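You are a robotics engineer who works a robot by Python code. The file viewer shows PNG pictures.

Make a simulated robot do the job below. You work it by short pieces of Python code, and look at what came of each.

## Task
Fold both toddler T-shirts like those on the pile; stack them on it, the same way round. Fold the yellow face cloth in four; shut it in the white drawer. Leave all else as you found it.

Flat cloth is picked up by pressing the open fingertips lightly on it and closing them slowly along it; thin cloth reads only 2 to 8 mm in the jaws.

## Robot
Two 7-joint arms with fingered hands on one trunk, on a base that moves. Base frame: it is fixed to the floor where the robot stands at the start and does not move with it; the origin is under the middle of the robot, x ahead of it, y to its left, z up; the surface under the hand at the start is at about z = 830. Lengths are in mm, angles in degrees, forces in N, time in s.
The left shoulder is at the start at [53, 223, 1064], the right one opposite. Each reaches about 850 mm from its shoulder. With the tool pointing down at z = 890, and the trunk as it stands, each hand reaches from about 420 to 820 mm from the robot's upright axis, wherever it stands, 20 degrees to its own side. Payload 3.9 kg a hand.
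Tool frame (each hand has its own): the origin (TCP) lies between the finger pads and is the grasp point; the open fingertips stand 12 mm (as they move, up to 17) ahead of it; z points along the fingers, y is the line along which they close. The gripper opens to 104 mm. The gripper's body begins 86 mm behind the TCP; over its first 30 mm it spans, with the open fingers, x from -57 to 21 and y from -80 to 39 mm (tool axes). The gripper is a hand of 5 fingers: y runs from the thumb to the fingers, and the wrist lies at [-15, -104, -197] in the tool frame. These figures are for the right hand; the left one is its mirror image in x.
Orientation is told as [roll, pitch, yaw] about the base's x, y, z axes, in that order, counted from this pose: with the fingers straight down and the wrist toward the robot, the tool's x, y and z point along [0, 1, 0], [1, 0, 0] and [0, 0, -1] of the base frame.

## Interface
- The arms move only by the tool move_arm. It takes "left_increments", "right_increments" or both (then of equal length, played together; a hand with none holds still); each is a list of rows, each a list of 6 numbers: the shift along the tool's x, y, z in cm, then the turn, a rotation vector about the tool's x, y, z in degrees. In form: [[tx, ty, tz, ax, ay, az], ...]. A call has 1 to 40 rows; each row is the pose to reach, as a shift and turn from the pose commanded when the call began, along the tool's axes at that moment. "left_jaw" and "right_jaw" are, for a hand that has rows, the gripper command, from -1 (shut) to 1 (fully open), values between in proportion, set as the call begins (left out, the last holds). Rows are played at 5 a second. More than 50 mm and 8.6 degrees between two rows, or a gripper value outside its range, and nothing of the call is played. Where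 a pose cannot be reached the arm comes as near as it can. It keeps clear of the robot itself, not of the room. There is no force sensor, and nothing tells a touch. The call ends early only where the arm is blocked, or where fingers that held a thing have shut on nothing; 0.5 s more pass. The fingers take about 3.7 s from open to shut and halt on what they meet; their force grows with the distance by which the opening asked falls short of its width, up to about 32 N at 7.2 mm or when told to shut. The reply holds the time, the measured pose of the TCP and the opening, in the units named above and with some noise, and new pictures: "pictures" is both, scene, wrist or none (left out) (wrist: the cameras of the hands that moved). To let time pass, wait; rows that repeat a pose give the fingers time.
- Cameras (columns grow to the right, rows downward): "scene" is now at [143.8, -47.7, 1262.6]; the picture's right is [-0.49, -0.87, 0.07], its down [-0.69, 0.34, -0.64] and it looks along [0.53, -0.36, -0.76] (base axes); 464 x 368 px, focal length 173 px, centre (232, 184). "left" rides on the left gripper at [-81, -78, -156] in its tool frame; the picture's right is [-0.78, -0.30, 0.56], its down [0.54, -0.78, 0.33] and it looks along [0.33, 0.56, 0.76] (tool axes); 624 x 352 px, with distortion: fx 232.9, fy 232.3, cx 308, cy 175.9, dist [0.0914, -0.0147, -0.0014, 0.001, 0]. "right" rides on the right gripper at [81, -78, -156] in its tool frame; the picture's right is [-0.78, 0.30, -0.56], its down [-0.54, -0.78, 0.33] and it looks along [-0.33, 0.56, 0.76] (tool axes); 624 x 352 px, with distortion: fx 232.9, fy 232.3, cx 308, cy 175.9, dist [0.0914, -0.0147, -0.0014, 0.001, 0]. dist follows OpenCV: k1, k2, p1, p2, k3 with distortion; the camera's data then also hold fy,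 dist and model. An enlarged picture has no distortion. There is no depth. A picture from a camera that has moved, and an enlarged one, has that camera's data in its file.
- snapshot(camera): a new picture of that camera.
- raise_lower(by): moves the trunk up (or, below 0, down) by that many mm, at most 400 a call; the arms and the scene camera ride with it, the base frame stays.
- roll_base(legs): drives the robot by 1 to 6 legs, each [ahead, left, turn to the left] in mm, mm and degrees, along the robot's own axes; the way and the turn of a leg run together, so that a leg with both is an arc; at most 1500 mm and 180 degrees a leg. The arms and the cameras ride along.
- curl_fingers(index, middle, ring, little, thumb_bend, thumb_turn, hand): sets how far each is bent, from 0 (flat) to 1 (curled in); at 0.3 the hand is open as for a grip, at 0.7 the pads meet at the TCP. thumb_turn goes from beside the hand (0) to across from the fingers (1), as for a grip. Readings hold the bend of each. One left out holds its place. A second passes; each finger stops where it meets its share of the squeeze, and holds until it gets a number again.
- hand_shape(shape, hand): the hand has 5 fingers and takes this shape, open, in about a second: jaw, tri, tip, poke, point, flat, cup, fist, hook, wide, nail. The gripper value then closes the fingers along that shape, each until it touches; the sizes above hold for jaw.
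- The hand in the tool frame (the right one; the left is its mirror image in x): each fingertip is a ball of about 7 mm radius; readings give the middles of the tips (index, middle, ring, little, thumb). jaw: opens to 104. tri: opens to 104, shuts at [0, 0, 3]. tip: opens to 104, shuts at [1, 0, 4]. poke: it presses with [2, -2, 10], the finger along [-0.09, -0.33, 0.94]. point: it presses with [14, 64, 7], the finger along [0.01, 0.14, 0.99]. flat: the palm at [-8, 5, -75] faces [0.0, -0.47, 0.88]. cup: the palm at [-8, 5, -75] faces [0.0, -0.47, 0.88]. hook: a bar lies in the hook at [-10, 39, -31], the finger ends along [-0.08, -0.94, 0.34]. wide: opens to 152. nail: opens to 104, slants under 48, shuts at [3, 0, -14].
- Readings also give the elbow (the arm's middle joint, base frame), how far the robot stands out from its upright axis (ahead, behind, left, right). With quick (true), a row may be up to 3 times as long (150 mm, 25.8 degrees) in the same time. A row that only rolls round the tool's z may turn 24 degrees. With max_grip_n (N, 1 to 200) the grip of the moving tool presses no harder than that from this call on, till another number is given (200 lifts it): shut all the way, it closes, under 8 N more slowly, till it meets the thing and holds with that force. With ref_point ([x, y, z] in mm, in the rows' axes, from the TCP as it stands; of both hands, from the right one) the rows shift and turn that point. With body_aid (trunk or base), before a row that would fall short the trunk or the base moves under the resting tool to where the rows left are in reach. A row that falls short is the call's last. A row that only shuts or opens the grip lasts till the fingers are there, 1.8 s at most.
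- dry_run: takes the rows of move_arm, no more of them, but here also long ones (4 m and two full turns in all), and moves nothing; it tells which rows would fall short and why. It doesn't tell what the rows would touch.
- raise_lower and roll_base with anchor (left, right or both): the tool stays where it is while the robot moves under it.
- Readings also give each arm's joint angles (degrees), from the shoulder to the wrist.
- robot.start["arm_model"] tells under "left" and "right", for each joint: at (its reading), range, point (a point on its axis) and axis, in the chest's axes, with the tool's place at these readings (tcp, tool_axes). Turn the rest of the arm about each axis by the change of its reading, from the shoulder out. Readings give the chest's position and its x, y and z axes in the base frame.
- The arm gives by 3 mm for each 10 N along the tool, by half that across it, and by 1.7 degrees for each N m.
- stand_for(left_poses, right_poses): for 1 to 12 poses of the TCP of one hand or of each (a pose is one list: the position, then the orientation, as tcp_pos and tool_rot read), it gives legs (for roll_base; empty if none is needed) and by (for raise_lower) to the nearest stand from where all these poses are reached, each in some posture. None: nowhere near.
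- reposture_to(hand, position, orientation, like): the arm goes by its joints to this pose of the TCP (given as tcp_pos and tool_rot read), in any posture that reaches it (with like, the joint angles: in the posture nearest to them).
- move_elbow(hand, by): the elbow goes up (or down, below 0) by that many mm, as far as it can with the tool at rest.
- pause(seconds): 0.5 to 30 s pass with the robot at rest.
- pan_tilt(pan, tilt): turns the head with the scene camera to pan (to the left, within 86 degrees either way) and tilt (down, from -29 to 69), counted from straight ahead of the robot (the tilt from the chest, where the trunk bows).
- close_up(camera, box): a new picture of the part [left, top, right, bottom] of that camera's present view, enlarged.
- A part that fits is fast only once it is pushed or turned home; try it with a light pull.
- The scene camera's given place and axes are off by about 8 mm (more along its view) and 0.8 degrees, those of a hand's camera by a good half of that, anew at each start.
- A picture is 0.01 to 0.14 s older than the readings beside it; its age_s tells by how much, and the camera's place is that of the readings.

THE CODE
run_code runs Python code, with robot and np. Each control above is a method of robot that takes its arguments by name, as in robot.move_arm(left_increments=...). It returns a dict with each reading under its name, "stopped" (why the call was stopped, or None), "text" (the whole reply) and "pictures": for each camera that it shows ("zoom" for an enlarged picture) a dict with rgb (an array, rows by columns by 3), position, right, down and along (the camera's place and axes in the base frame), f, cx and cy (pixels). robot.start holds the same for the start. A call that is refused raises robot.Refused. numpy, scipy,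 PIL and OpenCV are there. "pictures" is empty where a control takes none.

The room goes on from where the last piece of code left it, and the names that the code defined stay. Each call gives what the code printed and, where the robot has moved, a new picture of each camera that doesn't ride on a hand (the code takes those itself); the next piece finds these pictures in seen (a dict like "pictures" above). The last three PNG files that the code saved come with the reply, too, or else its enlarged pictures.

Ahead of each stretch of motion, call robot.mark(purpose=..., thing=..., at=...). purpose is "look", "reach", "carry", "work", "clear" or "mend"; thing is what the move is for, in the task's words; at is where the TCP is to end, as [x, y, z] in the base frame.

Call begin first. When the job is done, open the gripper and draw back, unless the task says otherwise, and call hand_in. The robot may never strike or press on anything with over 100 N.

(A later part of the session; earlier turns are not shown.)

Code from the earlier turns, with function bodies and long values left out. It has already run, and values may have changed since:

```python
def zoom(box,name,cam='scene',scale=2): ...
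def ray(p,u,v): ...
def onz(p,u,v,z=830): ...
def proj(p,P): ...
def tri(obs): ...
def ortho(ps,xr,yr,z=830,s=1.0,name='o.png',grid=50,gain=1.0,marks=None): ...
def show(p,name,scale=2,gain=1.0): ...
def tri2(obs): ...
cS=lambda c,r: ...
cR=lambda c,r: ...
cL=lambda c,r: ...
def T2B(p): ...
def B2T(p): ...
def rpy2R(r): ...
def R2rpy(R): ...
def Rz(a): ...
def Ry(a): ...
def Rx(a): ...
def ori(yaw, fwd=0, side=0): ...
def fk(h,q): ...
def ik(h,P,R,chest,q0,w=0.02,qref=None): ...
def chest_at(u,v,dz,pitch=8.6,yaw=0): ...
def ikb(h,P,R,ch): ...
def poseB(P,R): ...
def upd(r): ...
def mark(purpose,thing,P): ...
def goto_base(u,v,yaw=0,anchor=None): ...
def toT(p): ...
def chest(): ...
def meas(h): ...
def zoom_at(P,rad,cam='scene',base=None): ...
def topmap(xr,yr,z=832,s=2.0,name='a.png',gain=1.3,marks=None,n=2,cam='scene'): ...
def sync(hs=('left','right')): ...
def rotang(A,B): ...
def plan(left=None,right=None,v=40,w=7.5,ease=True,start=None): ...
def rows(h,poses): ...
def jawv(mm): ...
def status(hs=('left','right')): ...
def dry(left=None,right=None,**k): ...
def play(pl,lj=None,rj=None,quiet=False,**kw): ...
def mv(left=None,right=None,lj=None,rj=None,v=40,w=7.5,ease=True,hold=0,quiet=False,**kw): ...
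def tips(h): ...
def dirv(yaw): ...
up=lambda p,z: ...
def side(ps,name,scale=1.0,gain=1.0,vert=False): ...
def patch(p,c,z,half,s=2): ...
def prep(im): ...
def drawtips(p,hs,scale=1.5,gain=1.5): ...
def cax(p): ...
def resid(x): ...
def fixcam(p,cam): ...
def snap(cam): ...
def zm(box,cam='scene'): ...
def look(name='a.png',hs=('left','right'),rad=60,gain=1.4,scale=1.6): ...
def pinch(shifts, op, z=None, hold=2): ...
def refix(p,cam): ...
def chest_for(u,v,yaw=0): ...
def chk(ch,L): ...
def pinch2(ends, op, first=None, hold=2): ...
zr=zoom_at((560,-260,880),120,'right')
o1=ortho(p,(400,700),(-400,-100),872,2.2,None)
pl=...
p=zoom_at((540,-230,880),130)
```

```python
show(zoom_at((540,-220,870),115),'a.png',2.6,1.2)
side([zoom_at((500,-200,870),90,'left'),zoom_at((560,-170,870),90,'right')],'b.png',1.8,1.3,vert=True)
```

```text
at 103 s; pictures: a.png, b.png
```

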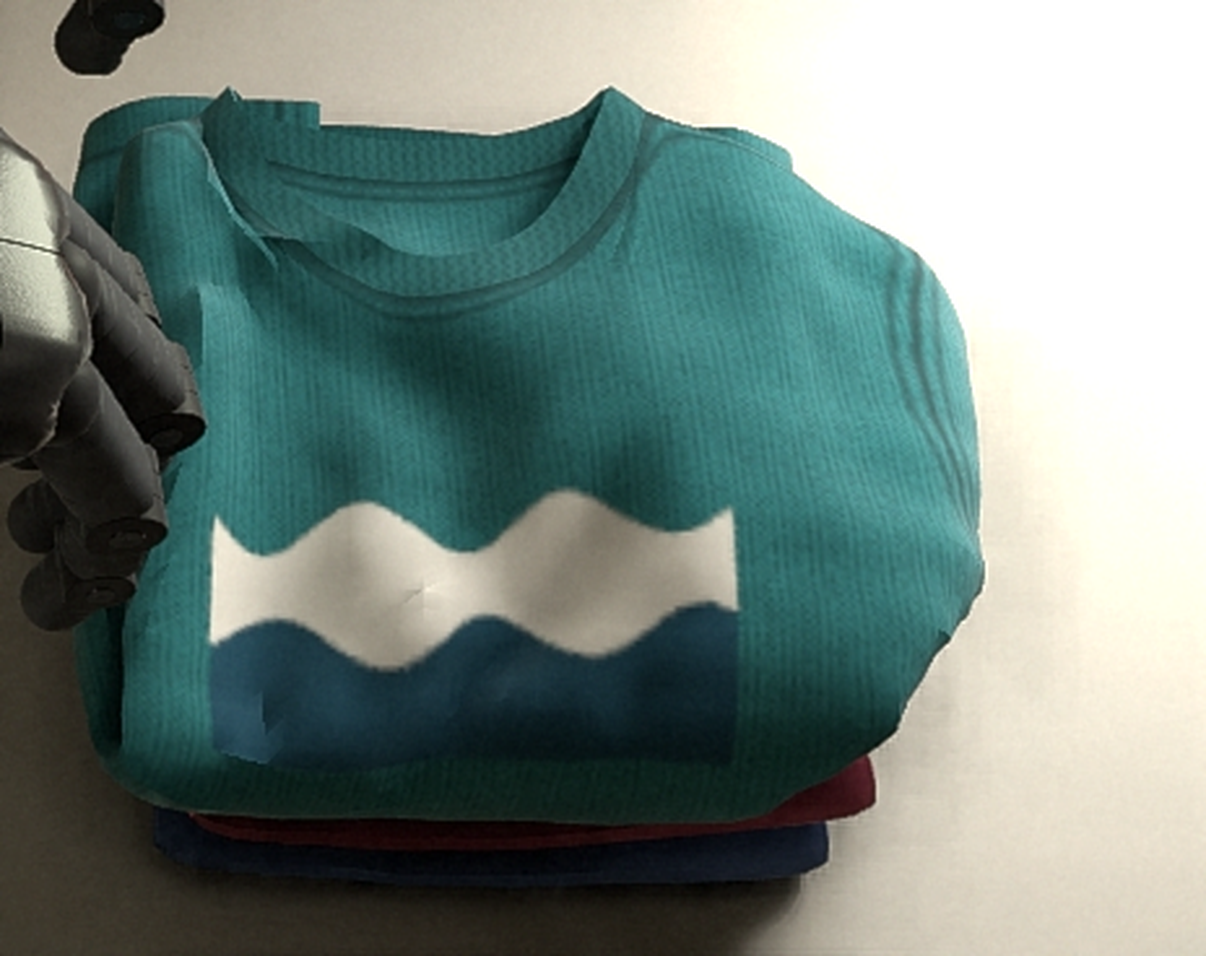

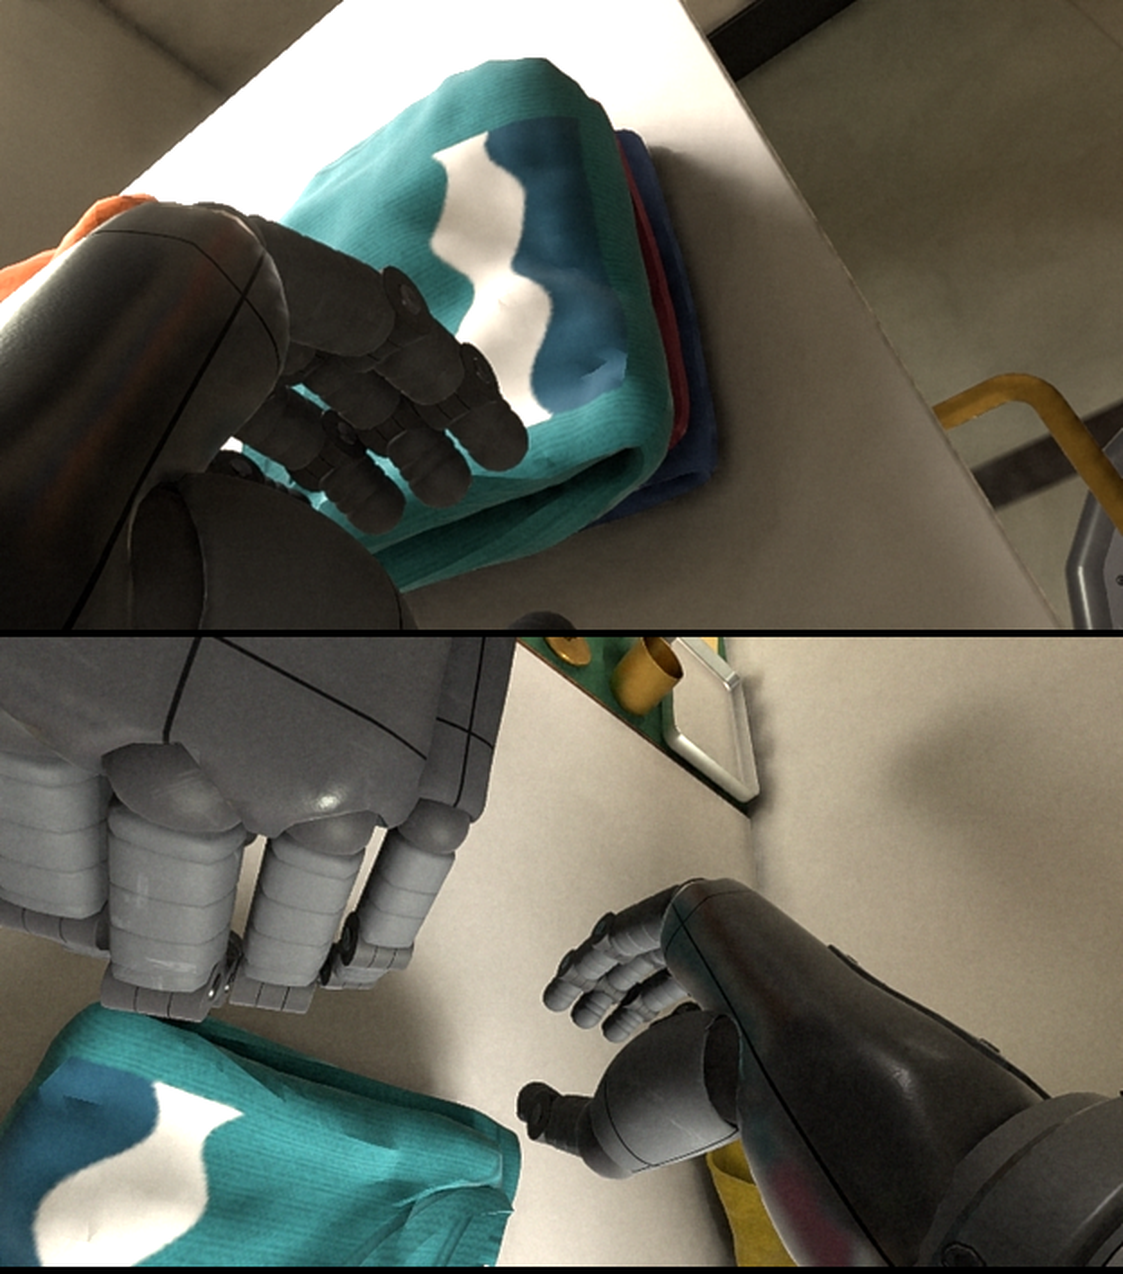

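```python
za=zoom_at((620,-140,880),45);zb=zoom_at((610,-140,880),45,'right');zc=zoom_at((570,-310,870),50)
side([za,zc],'a.png',1.6,1.3);show(zb,'b.png',2,1.4)
for h in('left','right'):print(meas(h)[0])
```

```text
[478.16544437 -69.95039535 944.9       ]
[611.79134851 -95.02902653 950.4       ]
at 103 s; pictures: a.png, b.png
```

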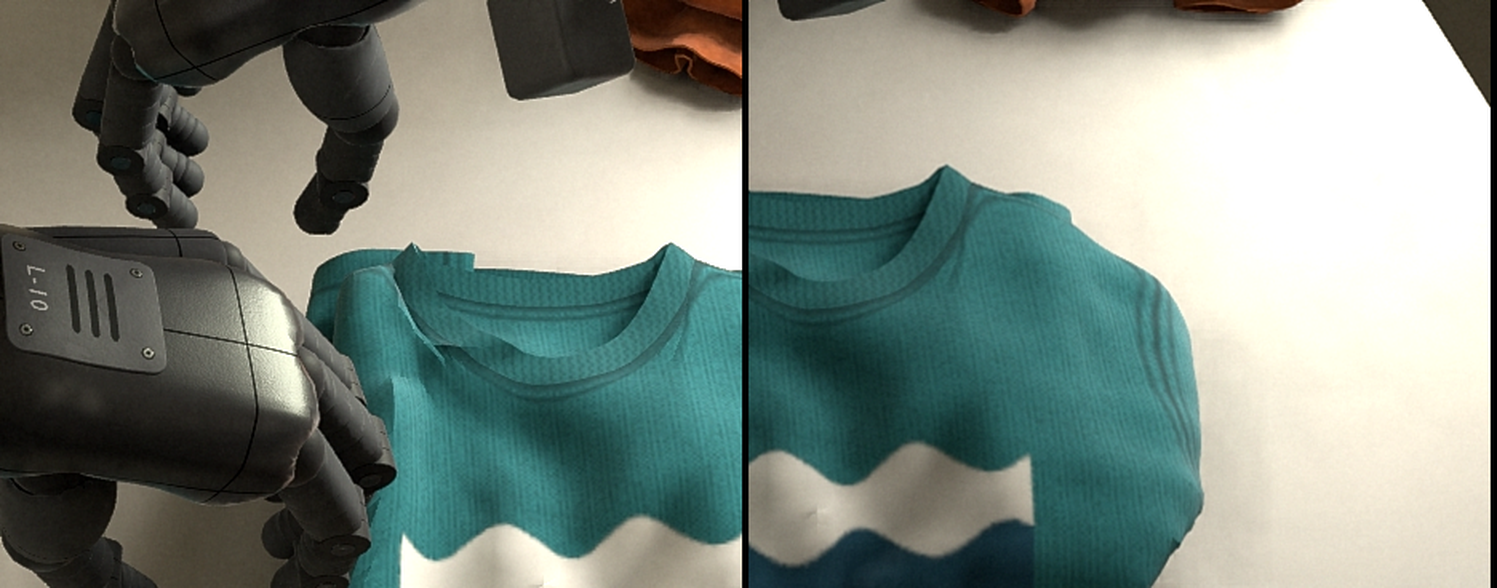

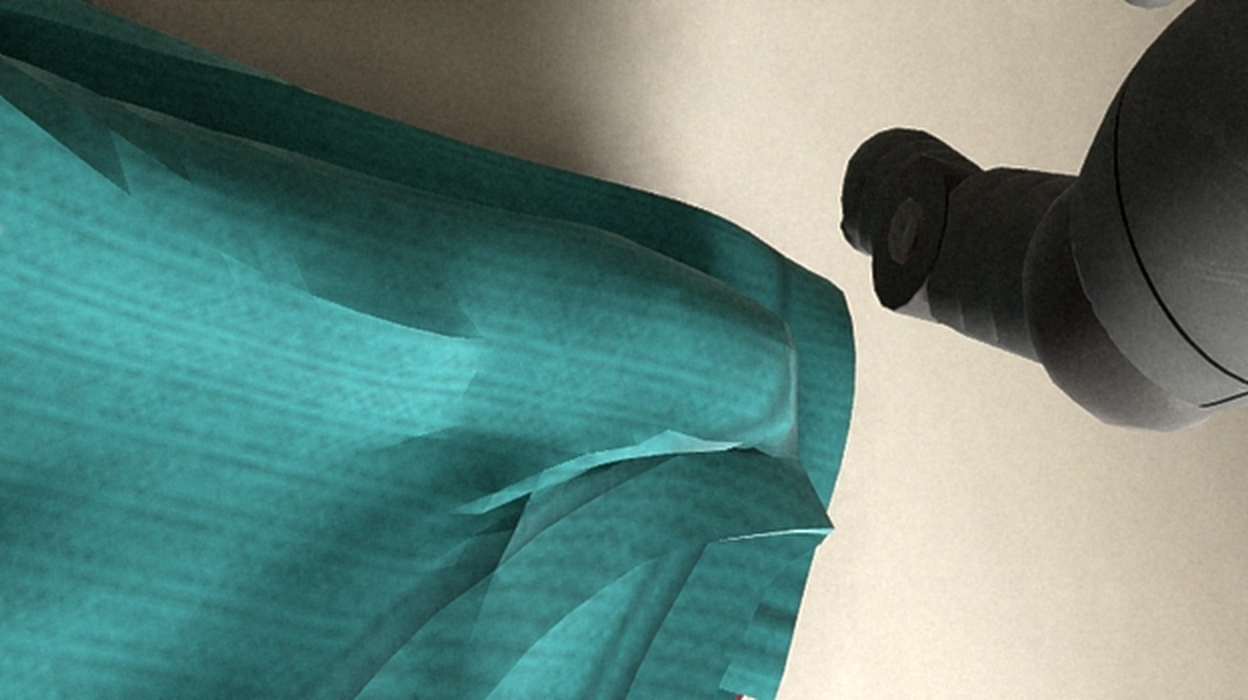

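```python
def T(*obs):
    X,e=tri([(p,u/s-.5,v/s-.5) for p,u,v,s in obs]);print(X.round(1),e);return X
T((za,412,243,1.6),(zb,832,528,2));T((za,352,272,1.6),(zb,790,325,2));T((za,318,265,1.6),(zb,845,295,2));T((za,394,378,1.6),(zb,482,340,2));T((za,444,362,1.6),(zb,457,513,2))
for z in(850,860,870,880):print(z,onz(zc,(1148-749)/1.6,270/1.6,z).round(),onz(zc,(1070-749)/1.6,215/1.6,z).round(),onz(zc,(1192-749)/1.6,340/1.6,z).round())
mark('mend','teal T-shirt',(570,-315,925))
Lw=[((560,-80,950),ori(-80)),((610,-138,925),ori(-75))];Rw=[((600,-230,960),ori(70)),((570,-318,925),ori(60))]
r=dry(Lw,Rw)
```

```text
[ 641.1 -161.6  879.9] [0.2, 0.2]
[ 620.2 -133.8  894.3] [0.5, 0.5]
[ 644.6 -125.4  867.8] [0.2, 0.2]
[ 573.7 -141.3  891. ] [0.6, 0.6]
[ 575.8 -161.1  893.2] [0.8, 0.8]
850 [ 588. -336.  850.] [ 617. -315.  850.] [ 555. -341.  850.]
860 [ 581. -331.  860.] [ 611. -310.  860.] [ 549. -336.  860.]
870 [ 575. -326.  870.] [ 604. -305.  870.] [ 544. -330.  870.]
880 [ 569. -320.  880.] [ 597. -300.  880.] [ 538. -325.  880.]
dry 7 every row is in reach
left fingertips at the last pose, as now bent (base frame): [[533.0, -338.0, 921.0], [550.0, -339.0, 921.0], [567.0, -341.0, 925.0], [582.0, -343.0, 938.0], [541.0, -292.0, 922.0]]
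right fingertips at the last pose, as now bent (base frame): [[461.0, -455.0, 921.0], [472.0, -467.0, 921.0], [483.0, -479.0, 924.0], [496.0, -489.0, 937.0], [430.0, -491.0, 922.0]]
at 103 s; pictures: scene
```

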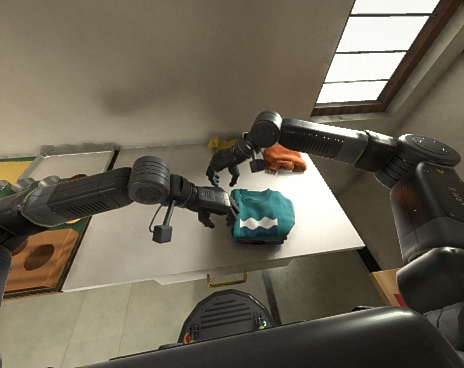

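```python
mark('mend','teal T-shirt',(562,-325,915))
Lw=[((550,-85,950),ori(-84)),((603,-143,922),ori(-80))];Rw=[((600,-235,960),ori(74)),((562,-327,915),ori(75))]
r=mv(Lw,Rw,lj=34,rj=34)
zl=zoom_at((605,-145,890),50,'left');zr=zoom_at((560,-320,870),60,'right');zc=zoom_at((570,-310,870),50)
side([zl,zr],'a.png',1.8,1.3,vert=True);show(zc,'b.png',2,1.2)
```

```text
t 104.8 rows 8
  left [ 602.7 -143.1  921.5] err [-0.3 -0.1 -0.5] 0.4 open 33.6 q [78, 17, -80, 93, 80, -60, -7] elb [ 498.  248. 1093.]
  right [ 562.  -327.6  914.7] err [ 0.  -0.6 -0.3] 0.3 open 32.7 q [77, 75, -82, 110, 111, -57, -49] elb [ 289. -586. 1145.]
at 105 s; pictures: scene, a.png, b.png
```

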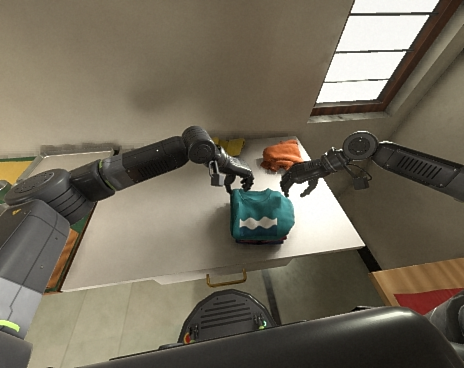

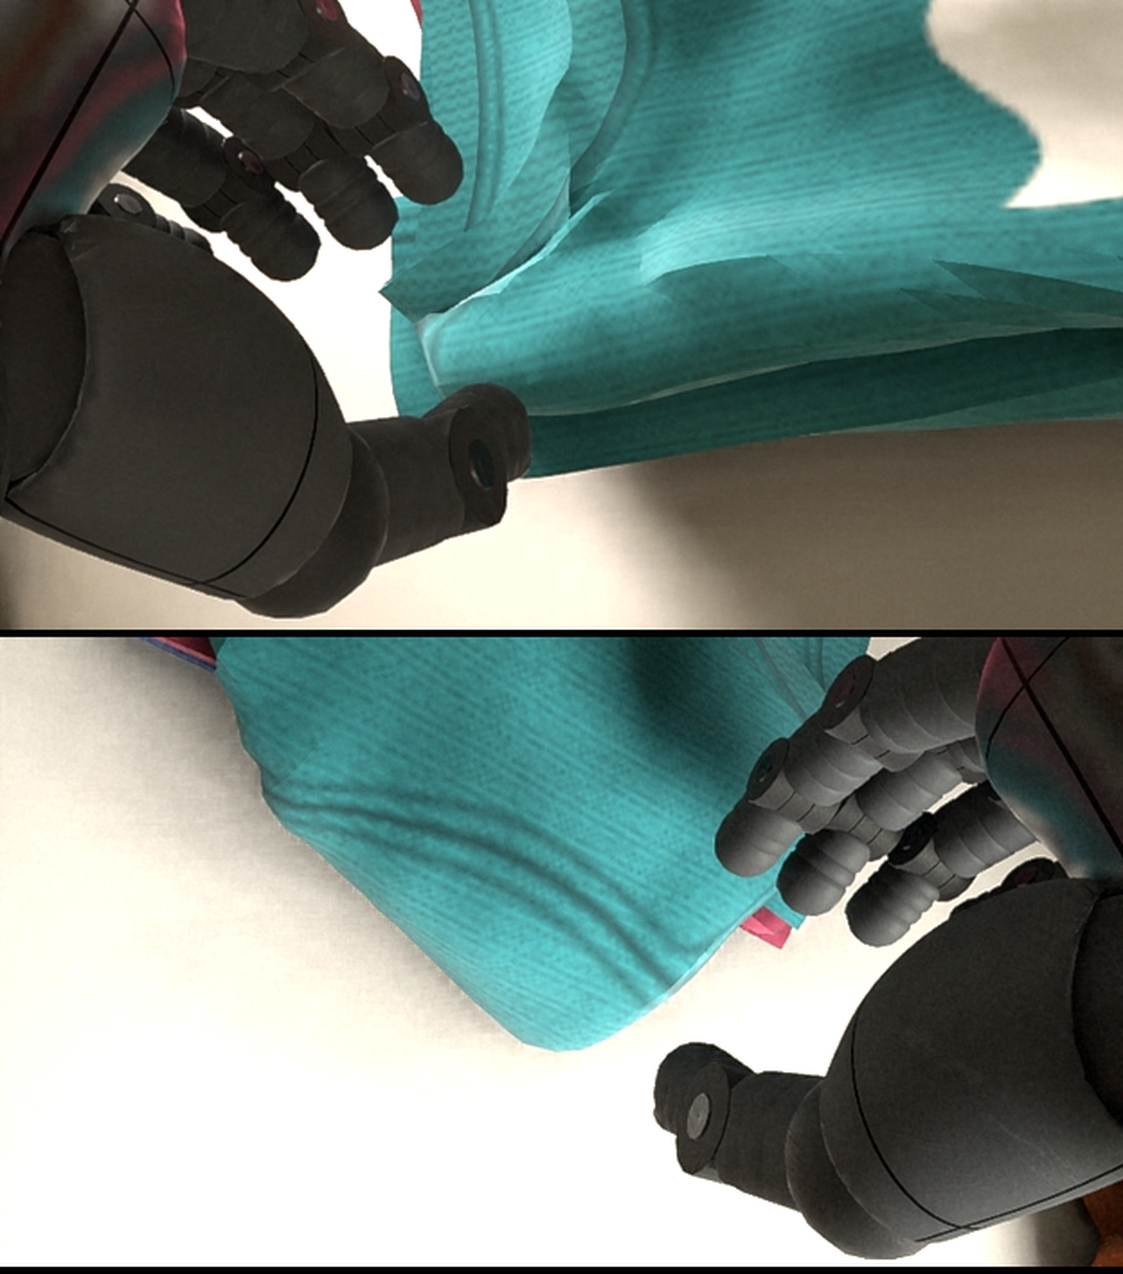

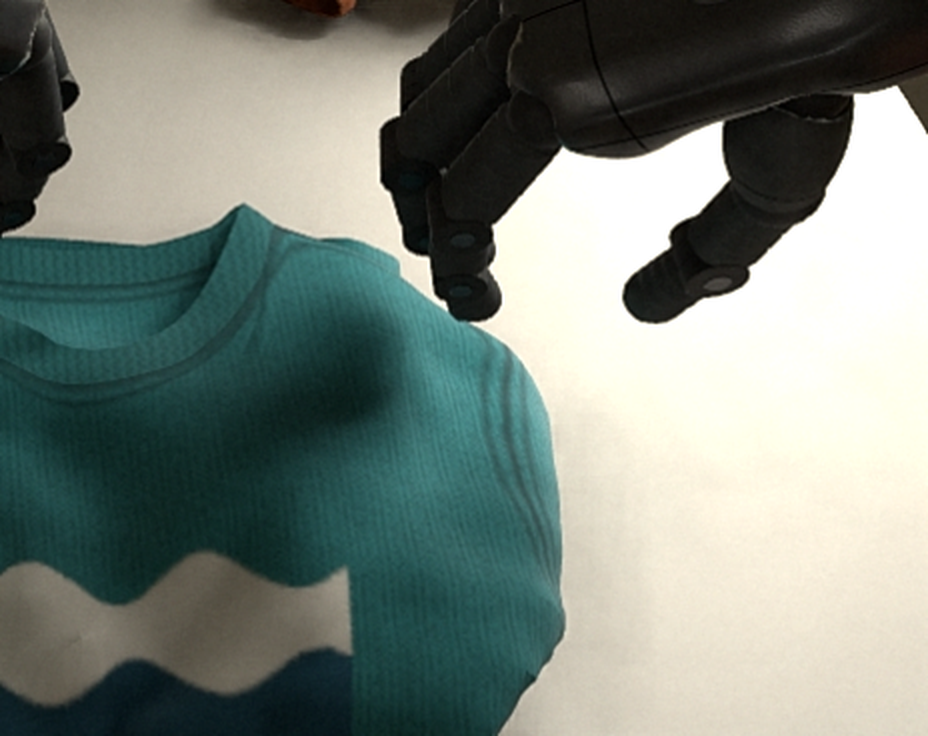

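```python
T((zr,668,990-641,1.8),(zc,497,342,2));T((zr,268,795-641,1.8),(zc,560,605,2))
for z in(836,842,850):print(onz(zr,555/1.8,(1050-641)/1.8,z).round(),onz(zr,400/1.8,(925-641)/1.8,z).round(),onz(zr,785/1.8,(947-641)/1.8,z+10).round(),onz(zr,802/1.8,(928-641)/1.8,z+25).round())
T((zl,382,292,1.8),(za,412,243,1.6));T((zl,440,392,1.8),(za,352,272,1.6))
print(tips('left').round(),tips('right').round())
```

```text
[ 571.8 -324.6  870.1] [0.9, 0.9]
[ 480.1 -307.   880.2] [3.4, 3.4]
[ 560. -337.  836.] [ 516. -315.  836.] [ 620. -299.  846.] [ 615. -298.  861.]
[ 558. -338.  842.] [ 515. -317.  842.] [ 616. -302.  852.] [ 611. -300.  867.]
[ 554. -339.  850.] [ 513. -319.  850.] [ 610. -304.  860.] [ 605. -303.  875.]
[ 639.1 -161.   882.8] [0.2, 0.2]
[ 628.2 -135.8  883. ] [0.0, 0.0]
[[ 602. -167.  918.]
 [ 618. -165.  918.]
 [ 635. -163.  921.]
 [ 649. -162.  934.]
 [ 598. -119.  919.]] [[ 562. -303.  911.]
 [ 579. -308.  911.]
 [ 594. -312.  913.]
 [ 610. -314.  927.]
 [ 556. -352.  912.]]
at 105 s; pictures: none, as the robot has not moved
```

```python
mark('mend','teal T-shirt',(558,-324,868))
r=mv([((606,-143,886),ori(-80,4))],[((558,-324,868),ori(75,18))],v=14,w=5,quiet=True)
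r=pinch2({'left':((606,-144,885),ori(-80,4)),'right':((558,-322,867),ori(75,18))},34)
look(rad=60)
```

```text
t 113.8 rows 8
  left [ 605.7 -145.   884.8] err [-0.3 -1.  -0.2] 0.3 open 0.0 q [73, 19, -81, 92, 78, -52, -10] elb [ 488.  257. 1068.]
  right [ 557.8 -322.2  867.1] err [-0.2 -0.2  0.1] 0.2 open 0.0 q [61, 77, -81, 103, 137, -45, -82] elb [ 267. -591. 1127.]
at 114 s; pictures: scene, a.png
```

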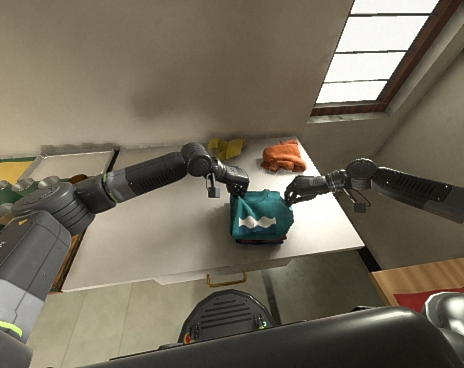

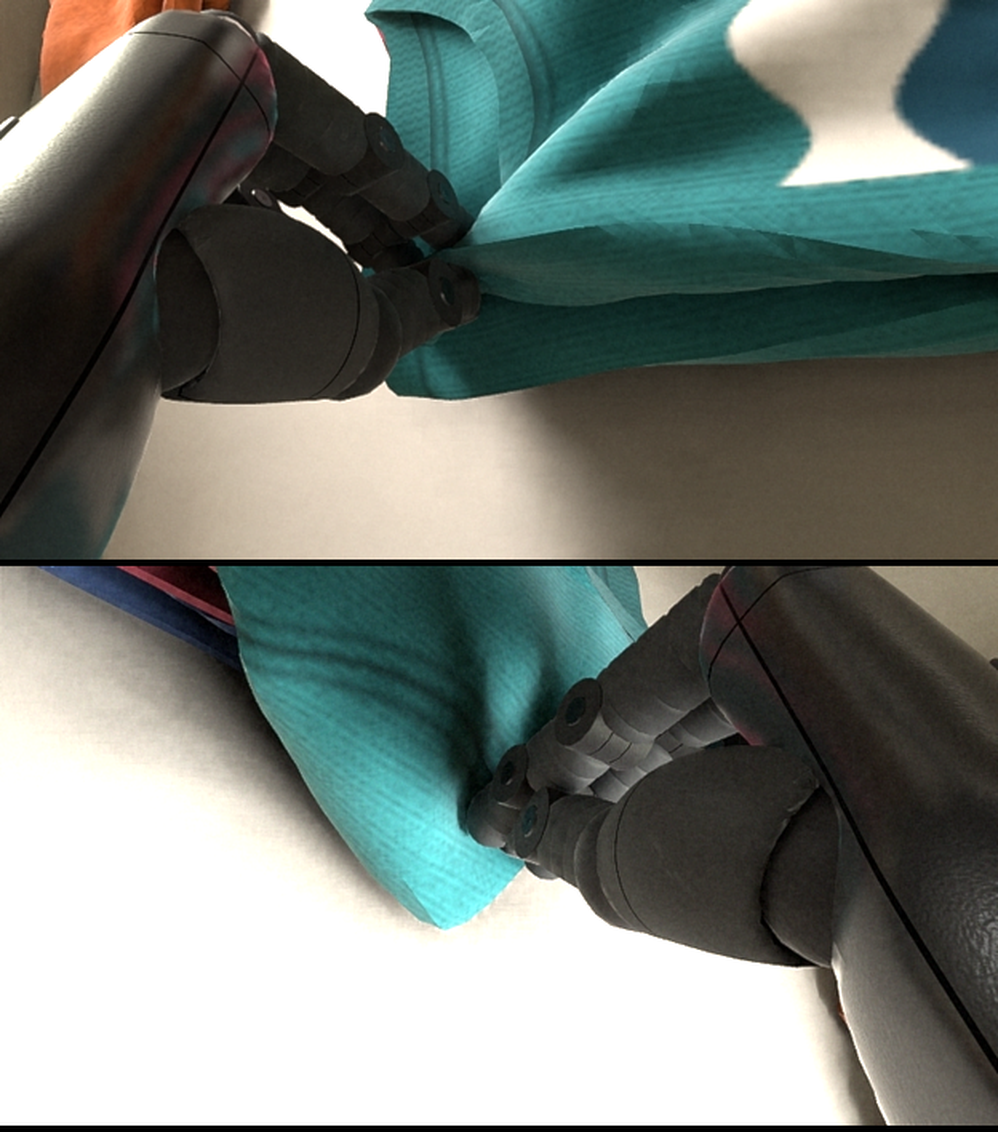

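```python
zr=zoom_at(meas('right')[0],35,'right');zc=zoom_at((570,-315,865),40)
show(zr,'a.png',2,1.5);show(zc,'b.png',2.4,1.4)
```

```text
at 118 s; pictures: a.png, b.png
```

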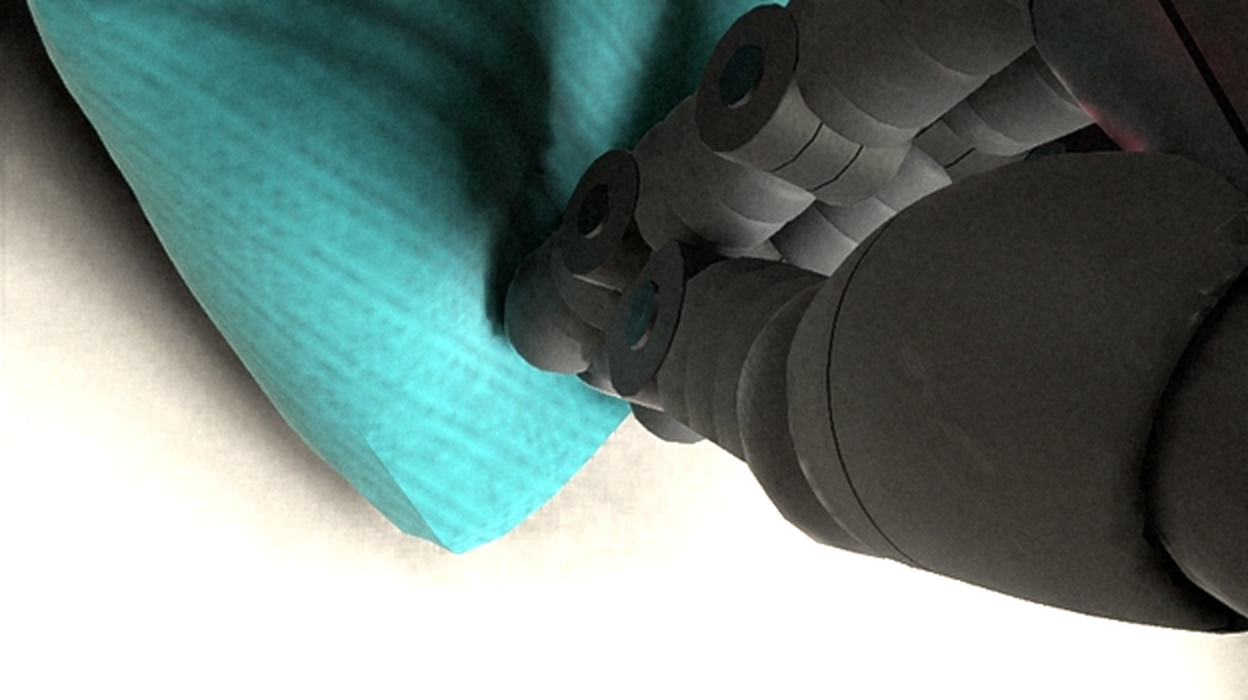

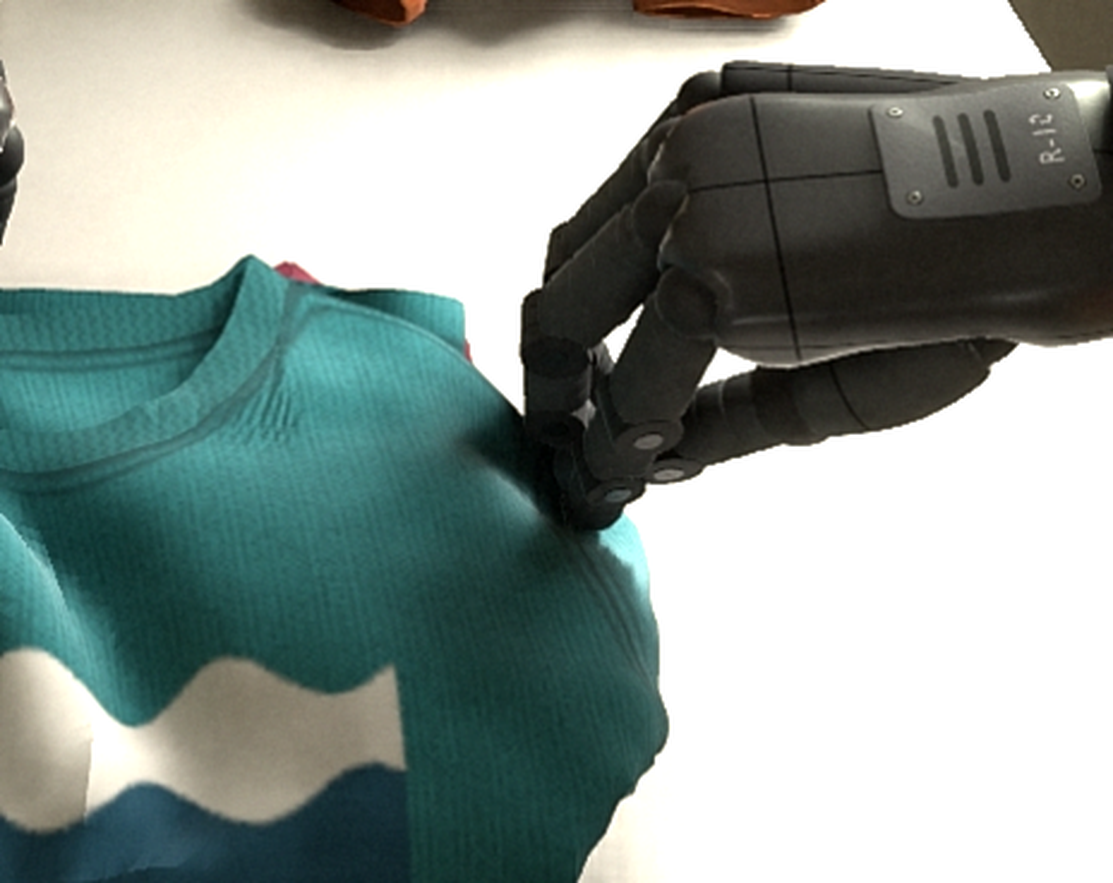

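```python
Rw=[((564,-328,895),ori(45,5)),((564,-322,892),ori(0,0))]
r=dry(None,Rw+[((564,-320,843),ori(0,0))])
if 'every row' in r['text']:
    mark('mend','teal T-shirt',(564,-320,843))
    r=mv(None,Rw,rj=42)
    zr=zoom_at((560,-320,860),60,'right');zc=zoom_at((560,-315,865),50)
    show(drawtips(zr,['right'],1,1) if 0 else zr,'a.png',2,1.2);show(zc,'b.png',2.4,1.3)
    ortho(zr,(480,650),(-400,-250),845,4,'c.png',marks=list(tips('right')))
```

```text
dry 13 every row is in reach
right fingertips at the last pose, as now bent (base frame): [[445.0, -468.0, 839.0], [440.0, -486.0, 839.0], [433.0, -501.0, 843.0], [431.0, -516.0, 855.0], [445.0, -478.0, 841.0]]
t 123.0 rows 12
  right [ 563.6 -322.1  892.1] err [-0.4 -0.1  0.1] 0.3 open 40.5 q [71, 74, -84, 133, 40, -66, 69] elb [ 289. -585. 1132.]
at 123 s; pictures: scene, a.png, b.png, c.png
```

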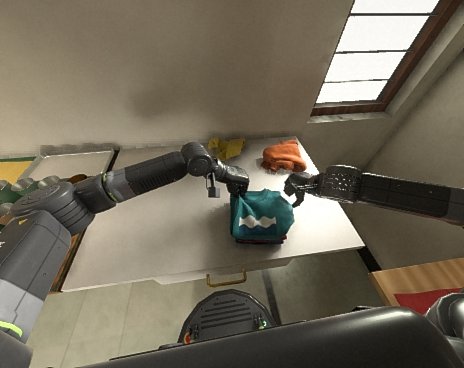

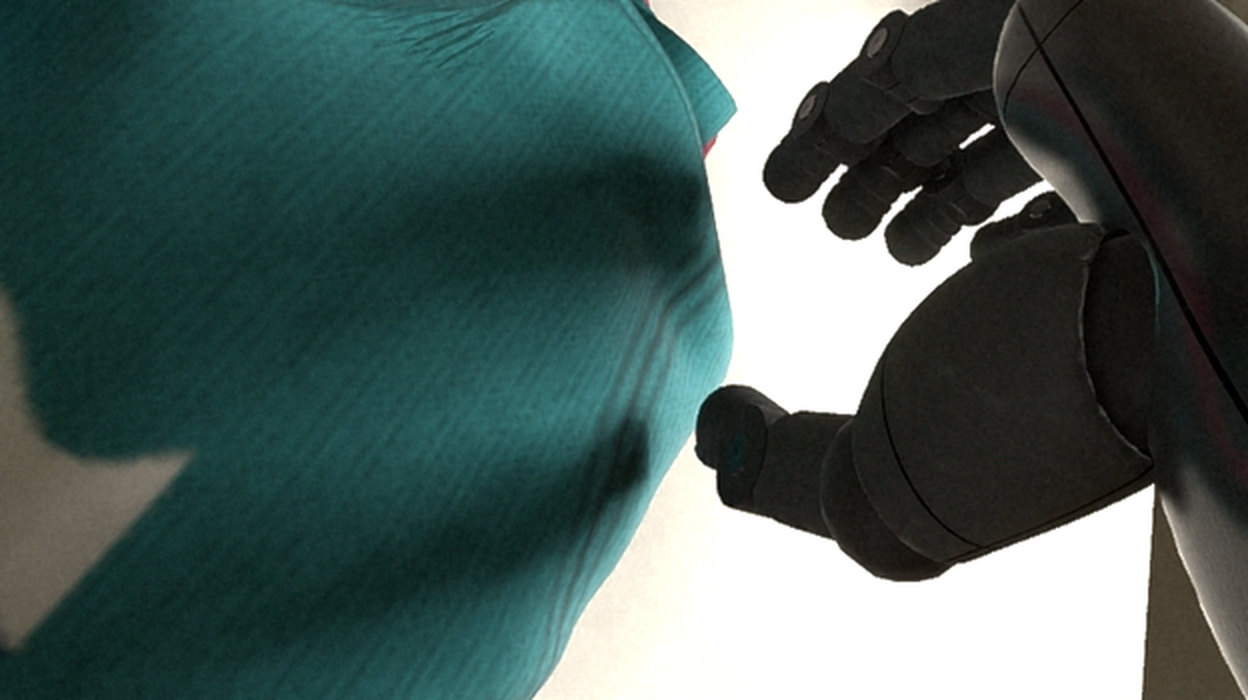

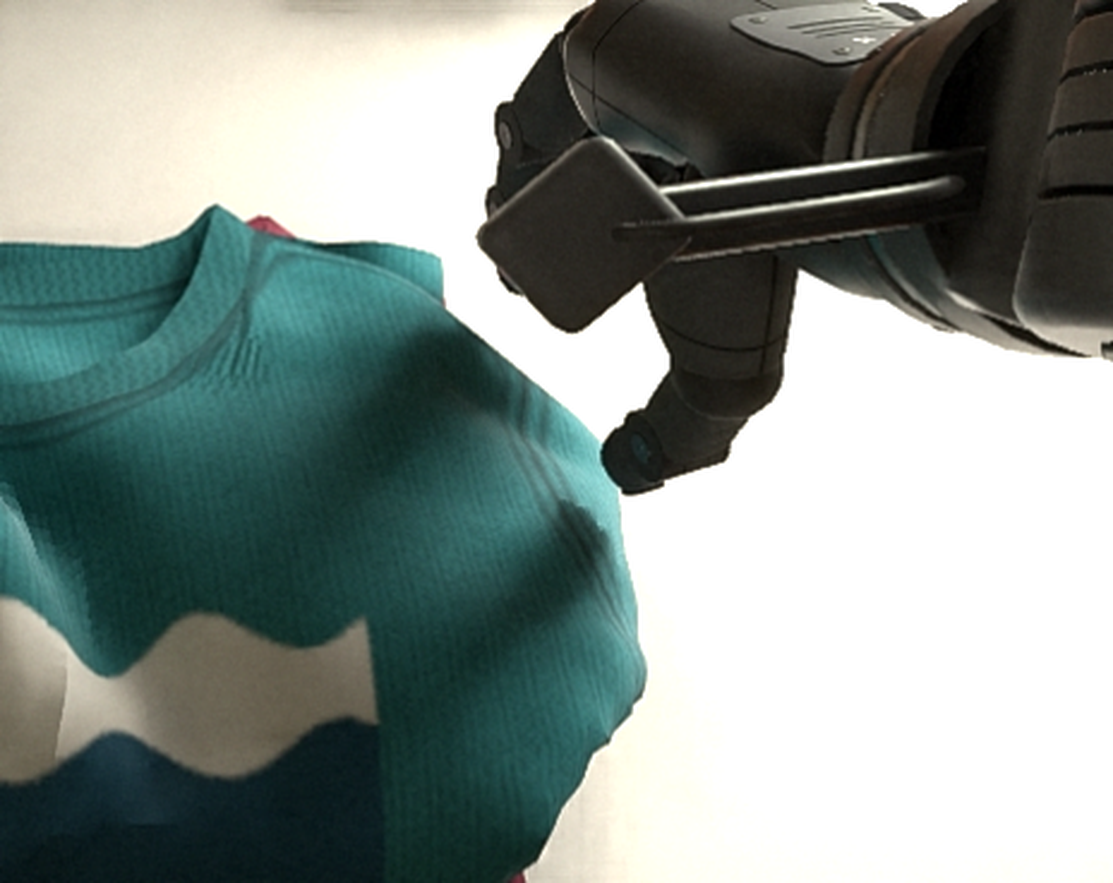

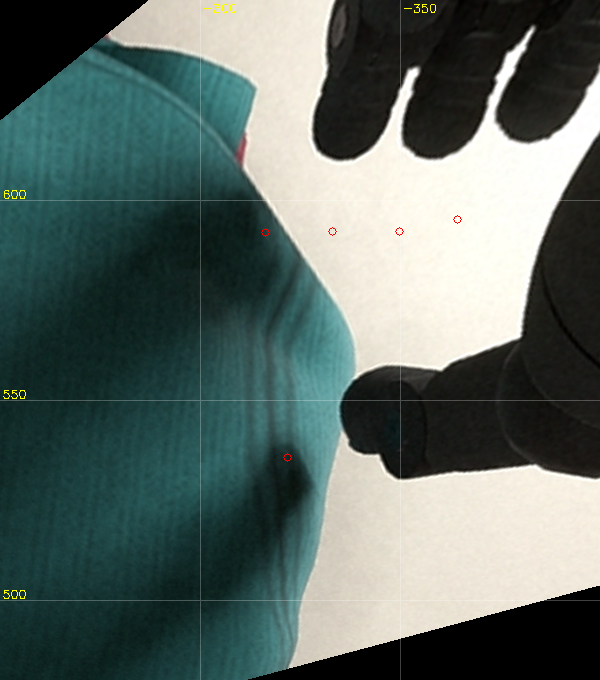

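```python
mark('mend','teal T-shirt',(566,-315,843))
r=mv(None,[((567,-315,875),ori(-5,-2)),((567,-315,842.5),ori(-5,-3))],v=14,quiet=False)
r=pinch2({'right':((560,-314,842.5),ori(-5,-5))},42)
zr=zoom_at((560,-320,850),50,'right');zc=zoom_at((560,-315,865),50)
show(zr,'a.png',2,1.3);show(zc,'b.png',2.4,1.3)
```

```text
t 124.5 rows 5
  right [ 567.  -314.1  845.3] err [0.  0.9 2.8] 0.4 open 42.3 q [66, 68, -86, 128, 36, -68, 76] elb [ 314. -572. 1109.]
t 126.9 rows 9
  right [ 558.8 -312.5  845.1] err [-1.2  1.5  2.6] 0.2 open 0.0 q [66, 68, -86, 129, 38, -70, 75] elb [ 314. -572. 1109.]
at 127 s; pictures: scene, a.png, b.png
```

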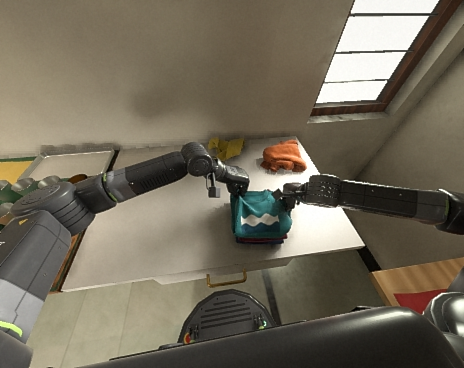

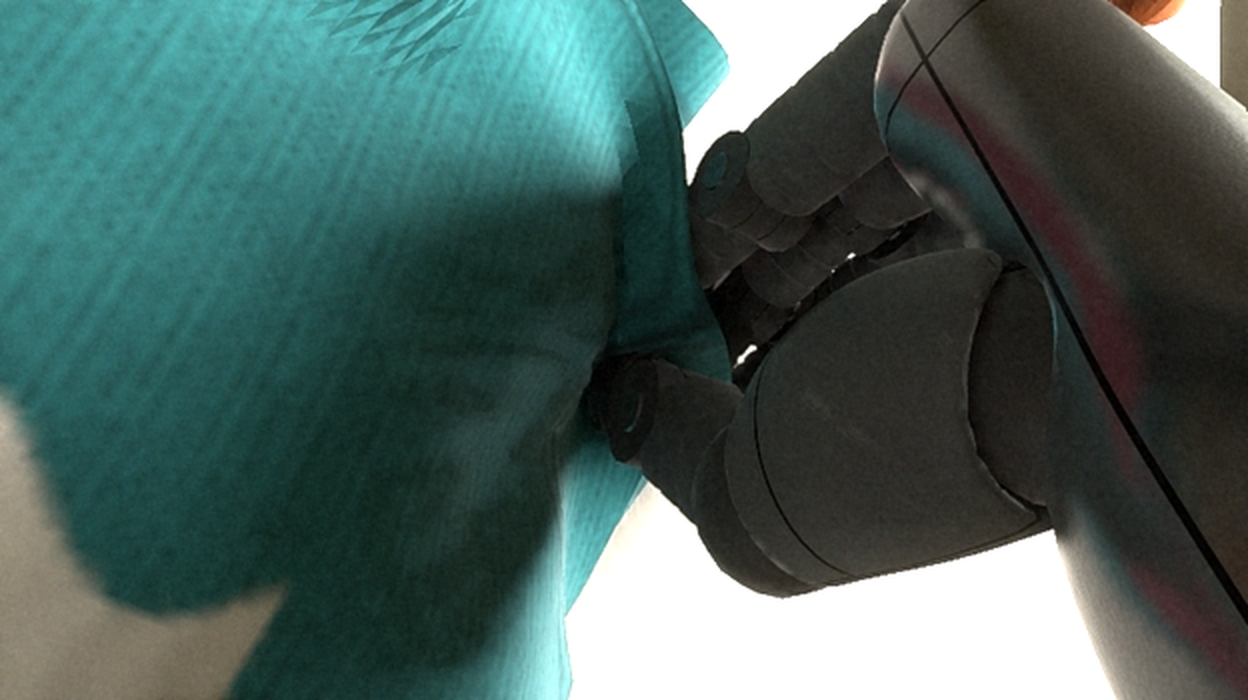

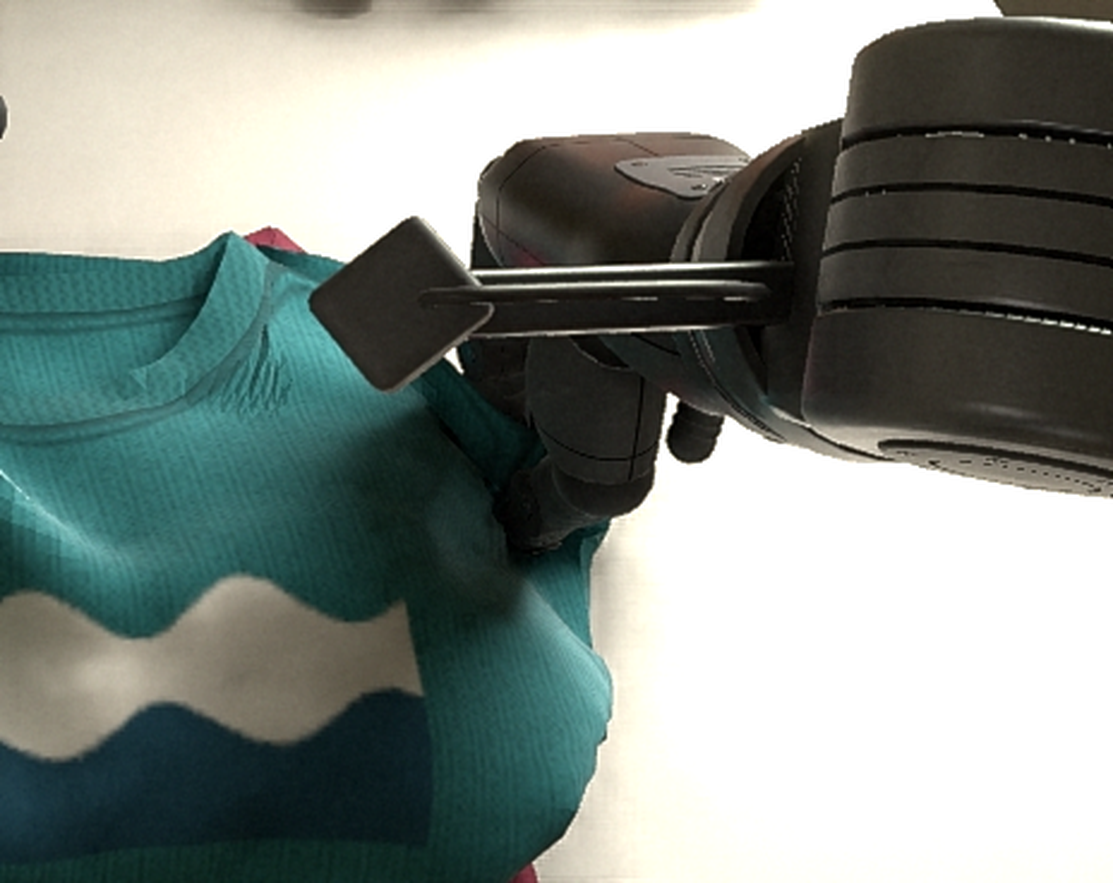

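```python
mark('mend','teal T-shirt',(540,-322,1225))
Lw=[((580,-142,960),ori(-76,6,8)),((520,-138,1070),ori(-68,12,22))];Rw=[((550,-322,920),ori(5,5)),((505,-326,1035),ori(15,20))]
Lw2=[((545,-134,1170),ori(-62,18,30)),((570,-132,1262),ori(-58,22,35))];Rw2=[((535,-324,1135),ori(18,32)),((560,-322,1228),ori(20,42))]
r=dry(Lw+Lw2,Rw+Rw2)
if 'every row' in r['text']:
    r=mv(Lw,Rw,v=28)
    side([snap('left'),snap('right')],'a.png',1.8,1.2,vert=True)
    show(zoom_at((520,-230,950),170),'b.png',2.4,1.3)
```

```text
dry 12 right hand would fall short: row 4, 5, 6, 7, 8, 9, 10, 11, 12 (row 4: joint 4 at its end (1 is at the shoulder); short by 13.0 mm and 2.0 degrees; another posture of the arm reaches the last pose; with body_aid the robot looks for a place from which the rows are in reach)
left fingertips at the last pose, as now bent (base frame): [[504.0, -310.0, 1257.0], [516.0, -297.0, 1265.0], [525.0, -287.0, 1276.0], [528.0, -280.0, 1295.0], [504.0, -294.0, 1258.0]]
right fingertips at the last pose, as now bent (base frame): [[440.0, -468.0, 1226.0], [440.0, -486.0, 1226.0], [438.0, -503.0, 1228.0], [432.0, -519.0, 1238.0], [430.0, -477.0, 1221.0]]
at 128 s; pictures: scene
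```

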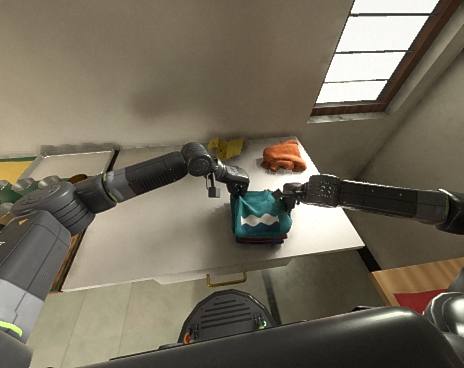

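```python
Lw=[((590,-142,960),ori(-76,6,8)),((560,-138,1070),ori(-68,12,22))];Rw=[((555,-322,920),ori(15,5)),((548,-326,1035),ori(40,18))]
Lw2=[((585,-134,1170),ori(-62,18,30)),((610,-132,1262),ori(-58,22,35))];Rw2=[((580,-324,1135),ori(42,28,-8)),((605,-322,1228),ori(42,34,-14))]
r=dry(Lw+Lw2,Rw+Rw2)
if 'every row' in r['text']:
    mark('mend','teal T-shirt',(548,-326,1035))
    r=mv(Lw,Rw,v=28)
    side([snap('left'),snap('right')],'a.png',1.8,1.2,vert=True)
    show(zoom_at((520,-230,950),170),'b.png',2.4,1.3)
```

```text
dry 13 every row is in reach
left fingertips at the last pose, as now bent (base frame): [[542.0, -322.0, 1257.0], [554.0, -309.0, 1265.0], [563.0, -299.0, 1276.0], [566.0, -292.0, 1295.0], [542.0, -306.0, 1258.0]]
right fingertips at the last pose, as now bent (base frame): [[481.0, -482.0, 1225.0], [485.0, -500.0, 1227.0], [487.0, -515.0, 1234.0], [486.0, -529.0, 1247.0], [473.0, -493.0, 1222.0]]
t 134.6 rows 9
  left [ 559.3 -138.8 1069.9] err [-0.7 -0.8 -0.1] 0.1 open 0.0 q [90, 19, -75, 123, 51, -74, 32] elb [ 504.  261. 1162.]
  right [ 547.6 -326.  1034.4] err [-0.4 -0.  -0.6] 0.2 open 0.0 q [78, 95, -72, 132, 98, -37, -5] elb [ 180. -603. 1180.]
at 135 s; pictures: scene, a.png, b.png
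```

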